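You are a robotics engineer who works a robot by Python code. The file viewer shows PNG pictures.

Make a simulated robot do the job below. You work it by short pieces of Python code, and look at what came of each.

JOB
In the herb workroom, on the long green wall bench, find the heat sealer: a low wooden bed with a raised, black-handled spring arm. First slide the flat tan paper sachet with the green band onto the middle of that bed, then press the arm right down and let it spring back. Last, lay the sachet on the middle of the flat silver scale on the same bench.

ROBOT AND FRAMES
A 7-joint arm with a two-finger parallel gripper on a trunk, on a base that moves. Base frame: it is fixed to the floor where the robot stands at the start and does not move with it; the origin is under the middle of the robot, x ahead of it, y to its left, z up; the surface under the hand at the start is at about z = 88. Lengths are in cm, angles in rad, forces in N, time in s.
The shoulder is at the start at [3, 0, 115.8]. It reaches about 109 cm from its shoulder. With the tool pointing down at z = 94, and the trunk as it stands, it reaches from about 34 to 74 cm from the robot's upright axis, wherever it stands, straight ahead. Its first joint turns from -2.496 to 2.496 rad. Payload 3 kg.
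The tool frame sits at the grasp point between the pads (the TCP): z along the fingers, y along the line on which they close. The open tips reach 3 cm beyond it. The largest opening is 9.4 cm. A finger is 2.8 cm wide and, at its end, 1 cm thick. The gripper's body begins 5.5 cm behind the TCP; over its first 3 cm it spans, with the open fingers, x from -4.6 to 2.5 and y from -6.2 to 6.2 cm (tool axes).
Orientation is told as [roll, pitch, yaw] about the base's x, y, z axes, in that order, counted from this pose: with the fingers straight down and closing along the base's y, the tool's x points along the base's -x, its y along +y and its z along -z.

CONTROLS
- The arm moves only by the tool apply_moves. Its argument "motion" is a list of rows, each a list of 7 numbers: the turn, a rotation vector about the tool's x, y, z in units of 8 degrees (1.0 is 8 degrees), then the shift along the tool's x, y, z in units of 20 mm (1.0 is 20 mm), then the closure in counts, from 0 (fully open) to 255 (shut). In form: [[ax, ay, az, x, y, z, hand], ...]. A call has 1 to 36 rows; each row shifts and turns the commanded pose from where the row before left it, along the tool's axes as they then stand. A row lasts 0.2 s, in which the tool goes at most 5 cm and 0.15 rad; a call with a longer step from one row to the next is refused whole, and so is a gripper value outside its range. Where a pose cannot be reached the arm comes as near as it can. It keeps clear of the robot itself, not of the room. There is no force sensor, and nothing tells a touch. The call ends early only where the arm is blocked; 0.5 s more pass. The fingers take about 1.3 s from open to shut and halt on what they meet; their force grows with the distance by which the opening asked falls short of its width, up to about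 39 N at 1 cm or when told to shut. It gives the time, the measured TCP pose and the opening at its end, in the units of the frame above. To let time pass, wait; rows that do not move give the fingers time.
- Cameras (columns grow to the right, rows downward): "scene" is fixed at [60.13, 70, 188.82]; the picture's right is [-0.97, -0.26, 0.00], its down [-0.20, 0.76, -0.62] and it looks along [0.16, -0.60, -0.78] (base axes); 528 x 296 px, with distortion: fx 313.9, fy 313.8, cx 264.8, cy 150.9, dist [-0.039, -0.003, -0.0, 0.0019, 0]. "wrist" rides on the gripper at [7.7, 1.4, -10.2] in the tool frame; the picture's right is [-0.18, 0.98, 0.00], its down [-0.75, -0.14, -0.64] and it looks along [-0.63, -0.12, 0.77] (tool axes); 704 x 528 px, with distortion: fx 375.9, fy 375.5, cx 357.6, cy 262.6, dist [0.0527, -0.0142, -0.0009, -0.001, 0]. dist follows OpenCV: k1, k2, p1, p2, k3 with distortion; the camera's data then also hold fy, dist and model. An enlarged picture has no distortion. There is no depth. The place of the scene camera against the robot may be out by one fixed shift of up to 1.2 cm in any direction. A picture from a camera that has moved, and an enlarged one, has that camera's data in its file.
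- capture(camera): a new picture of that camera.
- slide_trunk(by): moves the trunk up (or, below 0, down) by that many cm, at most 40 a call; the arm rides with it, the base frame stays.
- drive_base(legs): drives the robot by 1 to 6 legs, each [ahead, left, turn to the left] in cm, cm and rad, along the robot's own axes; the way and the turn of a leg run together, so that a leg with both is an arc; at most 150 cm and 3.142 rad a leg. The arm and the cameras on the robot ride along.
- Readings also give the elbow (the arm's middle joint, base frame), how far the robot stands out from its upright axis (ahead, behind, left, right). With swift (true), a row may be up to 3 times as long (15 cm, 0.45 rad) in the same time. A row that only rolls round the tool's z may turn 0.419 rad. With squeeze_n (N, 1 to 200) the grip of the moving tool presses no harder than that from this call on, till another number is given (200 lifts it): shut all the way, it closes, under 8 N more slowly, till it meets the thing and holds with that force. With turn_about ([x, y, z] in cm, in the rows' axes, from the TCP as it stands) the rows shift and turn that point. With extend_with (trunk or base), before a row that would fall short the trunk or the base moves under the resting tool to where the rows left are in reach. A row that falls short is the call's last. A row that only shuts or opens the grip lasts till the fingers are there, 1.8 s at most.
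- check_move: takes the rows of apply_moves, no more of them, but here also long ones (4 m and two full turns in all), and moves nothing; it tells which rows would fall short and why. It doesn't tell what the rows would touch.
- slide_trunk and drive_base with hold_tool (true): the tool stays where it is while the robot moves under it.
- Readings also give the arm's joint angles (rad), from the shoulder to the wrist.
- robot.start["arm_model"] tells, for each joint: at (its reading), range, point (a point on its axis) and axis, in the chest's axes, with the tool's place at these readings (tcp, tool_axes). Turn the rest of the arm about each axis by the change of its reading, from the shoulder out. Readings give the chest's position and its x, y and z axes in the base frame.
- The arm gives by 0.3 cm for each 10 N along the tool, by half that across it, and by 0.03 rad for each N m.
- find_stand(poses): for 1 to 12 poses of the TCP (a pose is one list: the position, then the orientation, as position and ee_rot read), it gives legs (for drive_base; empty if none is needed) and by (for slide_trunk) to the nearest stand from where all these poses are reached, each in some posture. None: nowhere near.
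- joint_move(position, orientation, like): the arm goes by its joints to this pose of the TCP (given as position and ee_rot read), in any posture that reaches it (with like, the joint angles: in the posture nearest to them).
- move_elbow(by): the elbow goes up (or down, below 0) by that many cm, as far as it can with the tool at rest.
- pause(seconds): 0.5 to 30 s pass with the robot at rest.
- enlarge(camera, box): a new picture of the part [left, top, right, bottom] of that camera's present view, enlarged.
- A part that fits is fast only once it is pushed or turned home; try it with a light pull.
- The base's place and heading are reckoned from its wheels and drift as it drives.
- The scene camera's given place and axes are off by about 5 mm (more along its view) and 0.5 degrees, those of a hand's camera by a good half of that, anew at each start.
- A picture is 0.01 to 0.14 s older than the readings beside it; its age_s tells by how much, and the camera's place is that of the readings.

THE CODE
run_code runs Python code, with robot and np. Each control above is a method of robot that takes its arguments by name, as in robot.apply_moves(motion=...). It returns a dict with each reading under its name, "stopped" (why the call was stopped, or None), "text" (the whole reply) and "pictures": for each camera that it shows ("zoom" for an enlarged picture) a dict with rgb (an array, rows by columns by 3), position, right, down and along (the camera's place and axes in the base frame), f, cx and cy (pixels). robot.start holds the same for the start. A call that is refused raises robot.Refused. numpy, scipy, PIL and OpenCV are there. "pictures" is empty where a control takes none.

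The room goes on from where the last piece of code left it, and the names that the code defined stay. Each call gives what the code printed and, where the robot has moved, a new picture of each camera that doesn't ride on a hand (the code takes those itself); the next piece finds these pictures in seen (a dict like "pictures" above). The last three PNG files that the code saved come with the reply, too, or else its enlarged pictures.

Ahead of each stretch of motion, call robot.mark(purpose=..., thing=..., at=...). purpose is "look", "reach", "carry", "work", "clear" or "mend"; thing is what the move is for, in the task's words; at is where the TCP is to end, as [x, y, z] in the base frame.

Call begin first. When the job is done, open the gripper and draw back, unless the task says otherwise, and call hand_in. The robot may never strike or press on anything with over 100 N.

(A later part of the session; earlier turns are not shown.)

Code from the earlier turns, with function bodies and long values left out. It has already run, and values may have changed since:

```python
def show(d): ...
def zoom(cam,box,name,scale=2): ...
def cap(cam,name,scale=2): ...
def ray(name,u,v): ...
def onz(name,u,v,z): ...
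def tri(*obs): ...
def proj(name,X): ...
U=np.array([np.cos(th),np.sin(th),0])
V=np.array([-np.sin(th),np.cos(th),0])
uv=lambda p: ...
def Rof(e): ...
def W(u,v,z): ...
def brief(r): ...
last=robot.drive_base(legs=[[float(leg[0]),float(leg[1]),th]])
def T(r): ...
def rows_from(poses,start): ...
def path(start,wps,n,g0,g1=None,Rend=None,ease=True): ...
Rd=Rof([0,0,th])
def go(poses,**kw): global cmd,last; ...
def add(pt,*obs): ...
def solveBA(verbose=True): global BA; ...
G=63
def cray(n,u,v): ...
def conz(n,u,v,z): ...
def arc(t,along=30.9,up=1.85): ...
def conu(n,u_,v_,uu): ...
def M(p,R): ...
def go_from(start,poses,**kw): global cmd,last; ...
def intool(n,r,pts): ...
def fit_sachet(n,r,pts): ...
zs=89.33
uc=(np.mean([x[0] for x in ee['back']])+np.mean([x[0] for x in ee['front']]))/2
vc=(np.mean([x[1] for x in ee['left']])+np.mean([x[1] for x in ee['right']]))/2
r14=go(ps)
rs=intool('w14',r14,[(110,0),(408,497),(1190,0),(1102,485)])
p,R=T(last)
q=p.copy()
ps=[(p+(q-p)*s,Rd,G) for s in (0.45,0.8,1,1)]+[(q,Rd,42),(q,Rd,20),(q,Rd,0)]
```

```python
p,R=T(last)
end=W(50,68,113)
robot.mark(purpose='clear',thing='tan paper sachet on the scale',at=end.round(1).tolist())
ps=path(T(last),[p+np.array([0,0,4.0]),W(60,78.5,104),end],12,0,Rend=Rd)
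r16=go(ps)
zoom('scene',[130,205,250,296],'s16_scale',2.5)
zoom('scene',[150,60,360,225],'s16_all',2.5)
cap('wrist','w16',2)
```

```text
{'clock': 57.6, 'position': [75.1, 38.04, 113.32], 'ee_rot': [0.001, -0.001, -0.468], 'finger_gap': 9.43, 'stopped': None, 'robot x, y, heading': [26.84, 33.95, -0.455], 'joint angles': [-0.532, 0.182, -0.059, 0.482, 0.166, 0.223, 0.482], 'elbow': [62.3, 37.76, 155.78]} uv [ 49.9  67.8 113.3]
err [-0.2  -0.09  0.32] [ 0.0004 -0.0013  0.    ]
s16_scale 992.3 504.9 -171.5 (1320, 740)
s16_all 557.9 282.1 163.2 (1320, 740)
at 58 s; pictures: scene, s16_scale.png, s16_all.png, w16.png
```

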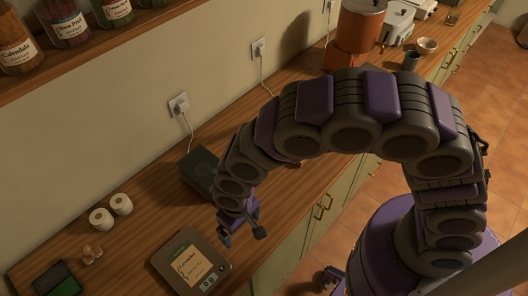

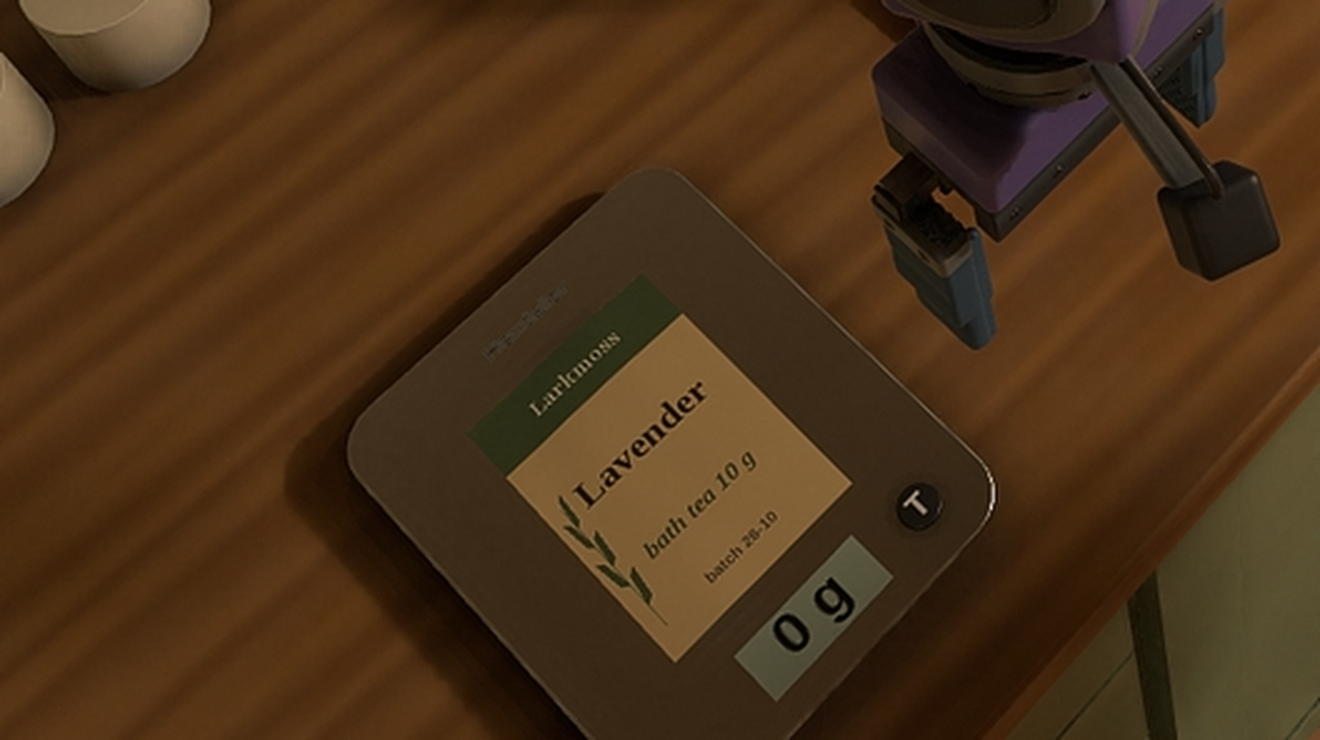

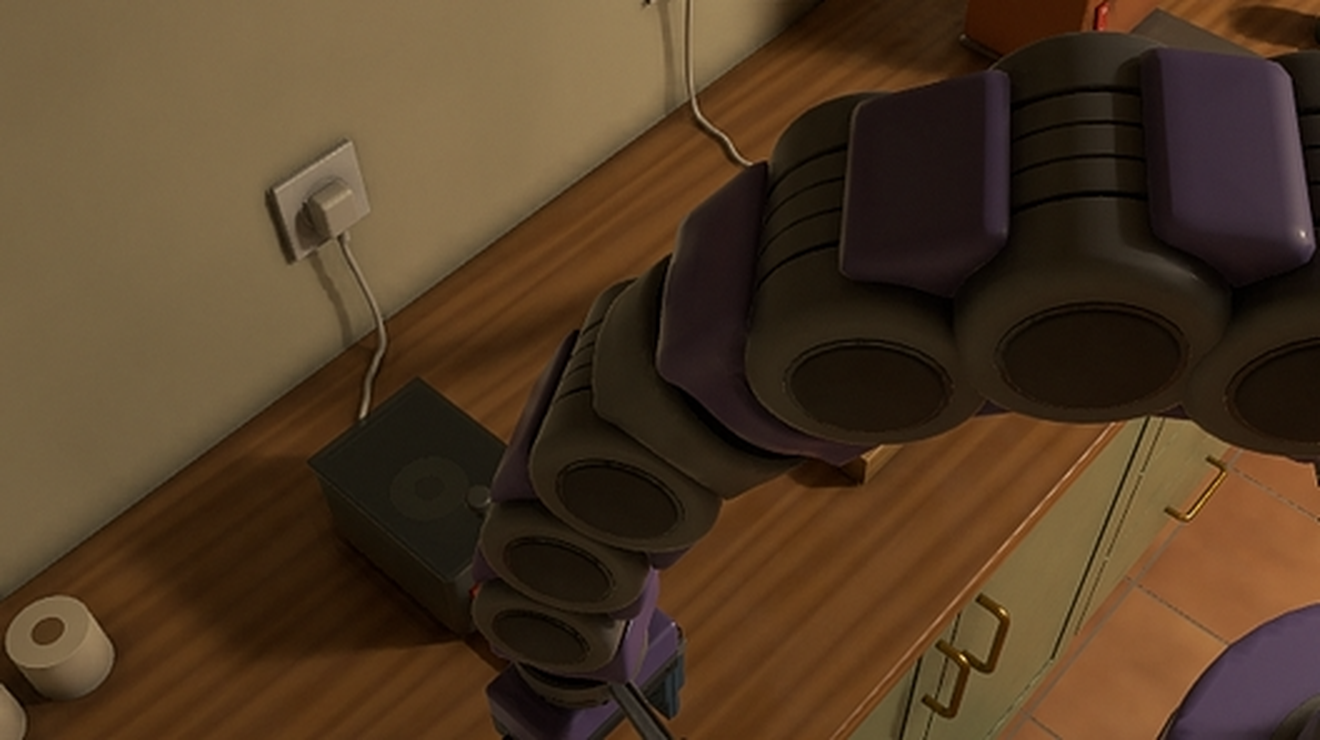

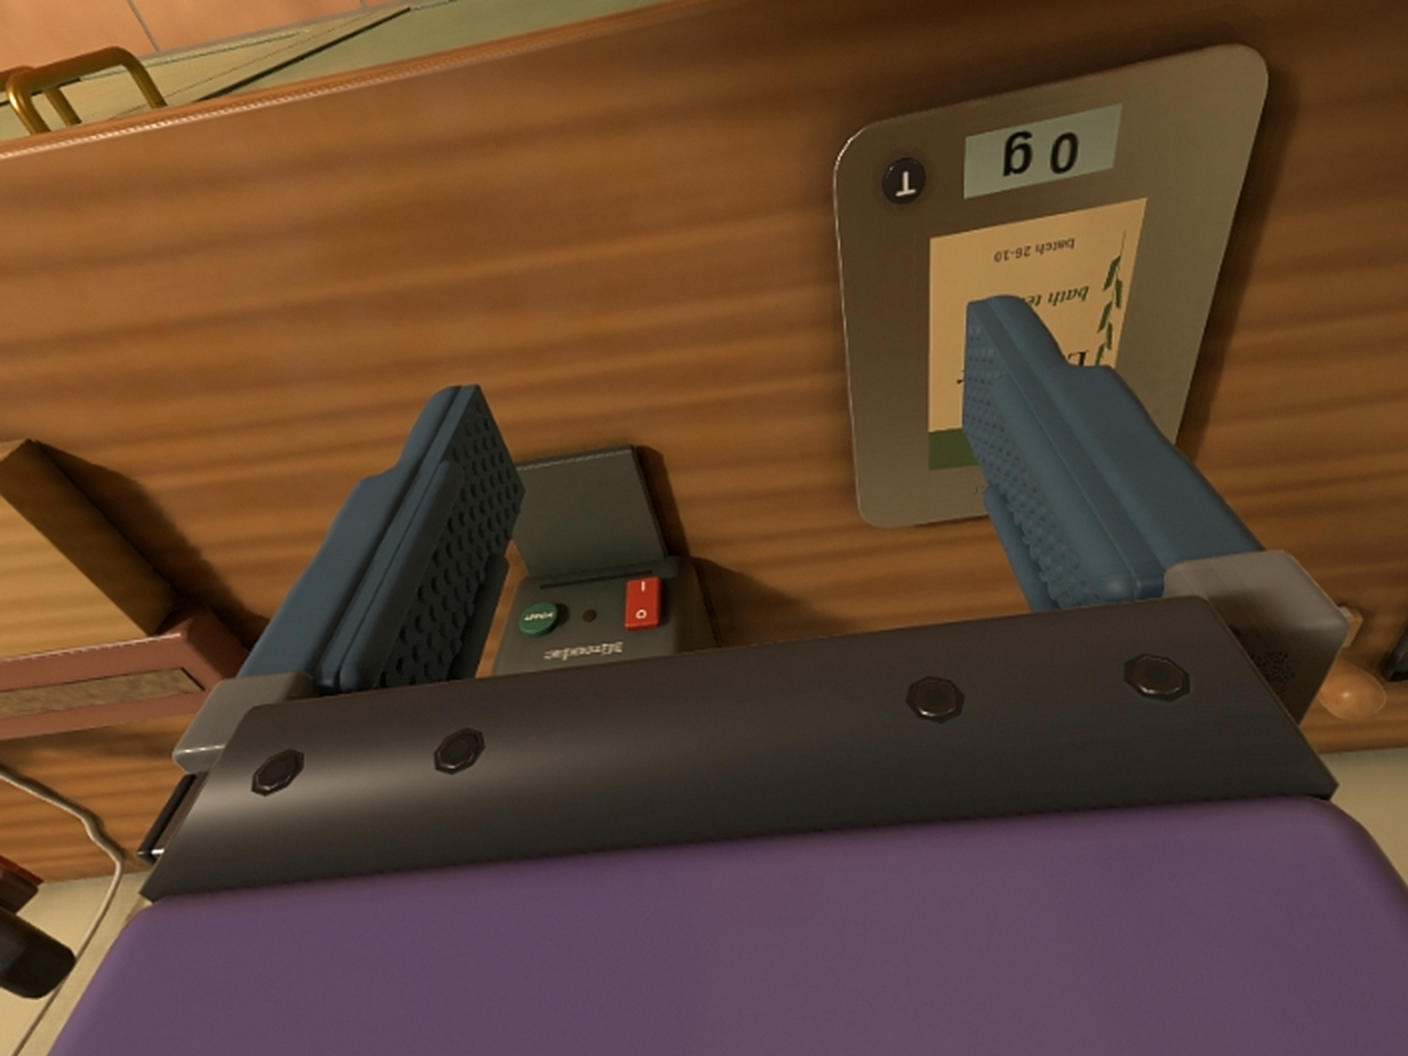

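```python
c=np.array([conz('s16_scale',*q,zs) for q in [(642,274),(467,431),(675,662),(852,484)]])
print(c,c.mean(0),(uc,vc))
```

```text
[[68.78 76.43 89.33]
 [68.88 85.32 89.33]
 [55.84 85.41 89.33]
 [55.79 76.42 89.33]] [62.3225 80.895  89.33  ] (np.float64(61.660000000000004), np.float64(80.9725))
at 58 s; pictures: none, as the robot has not moved
```

Request:
hand_in()

```text
Handed in.
```

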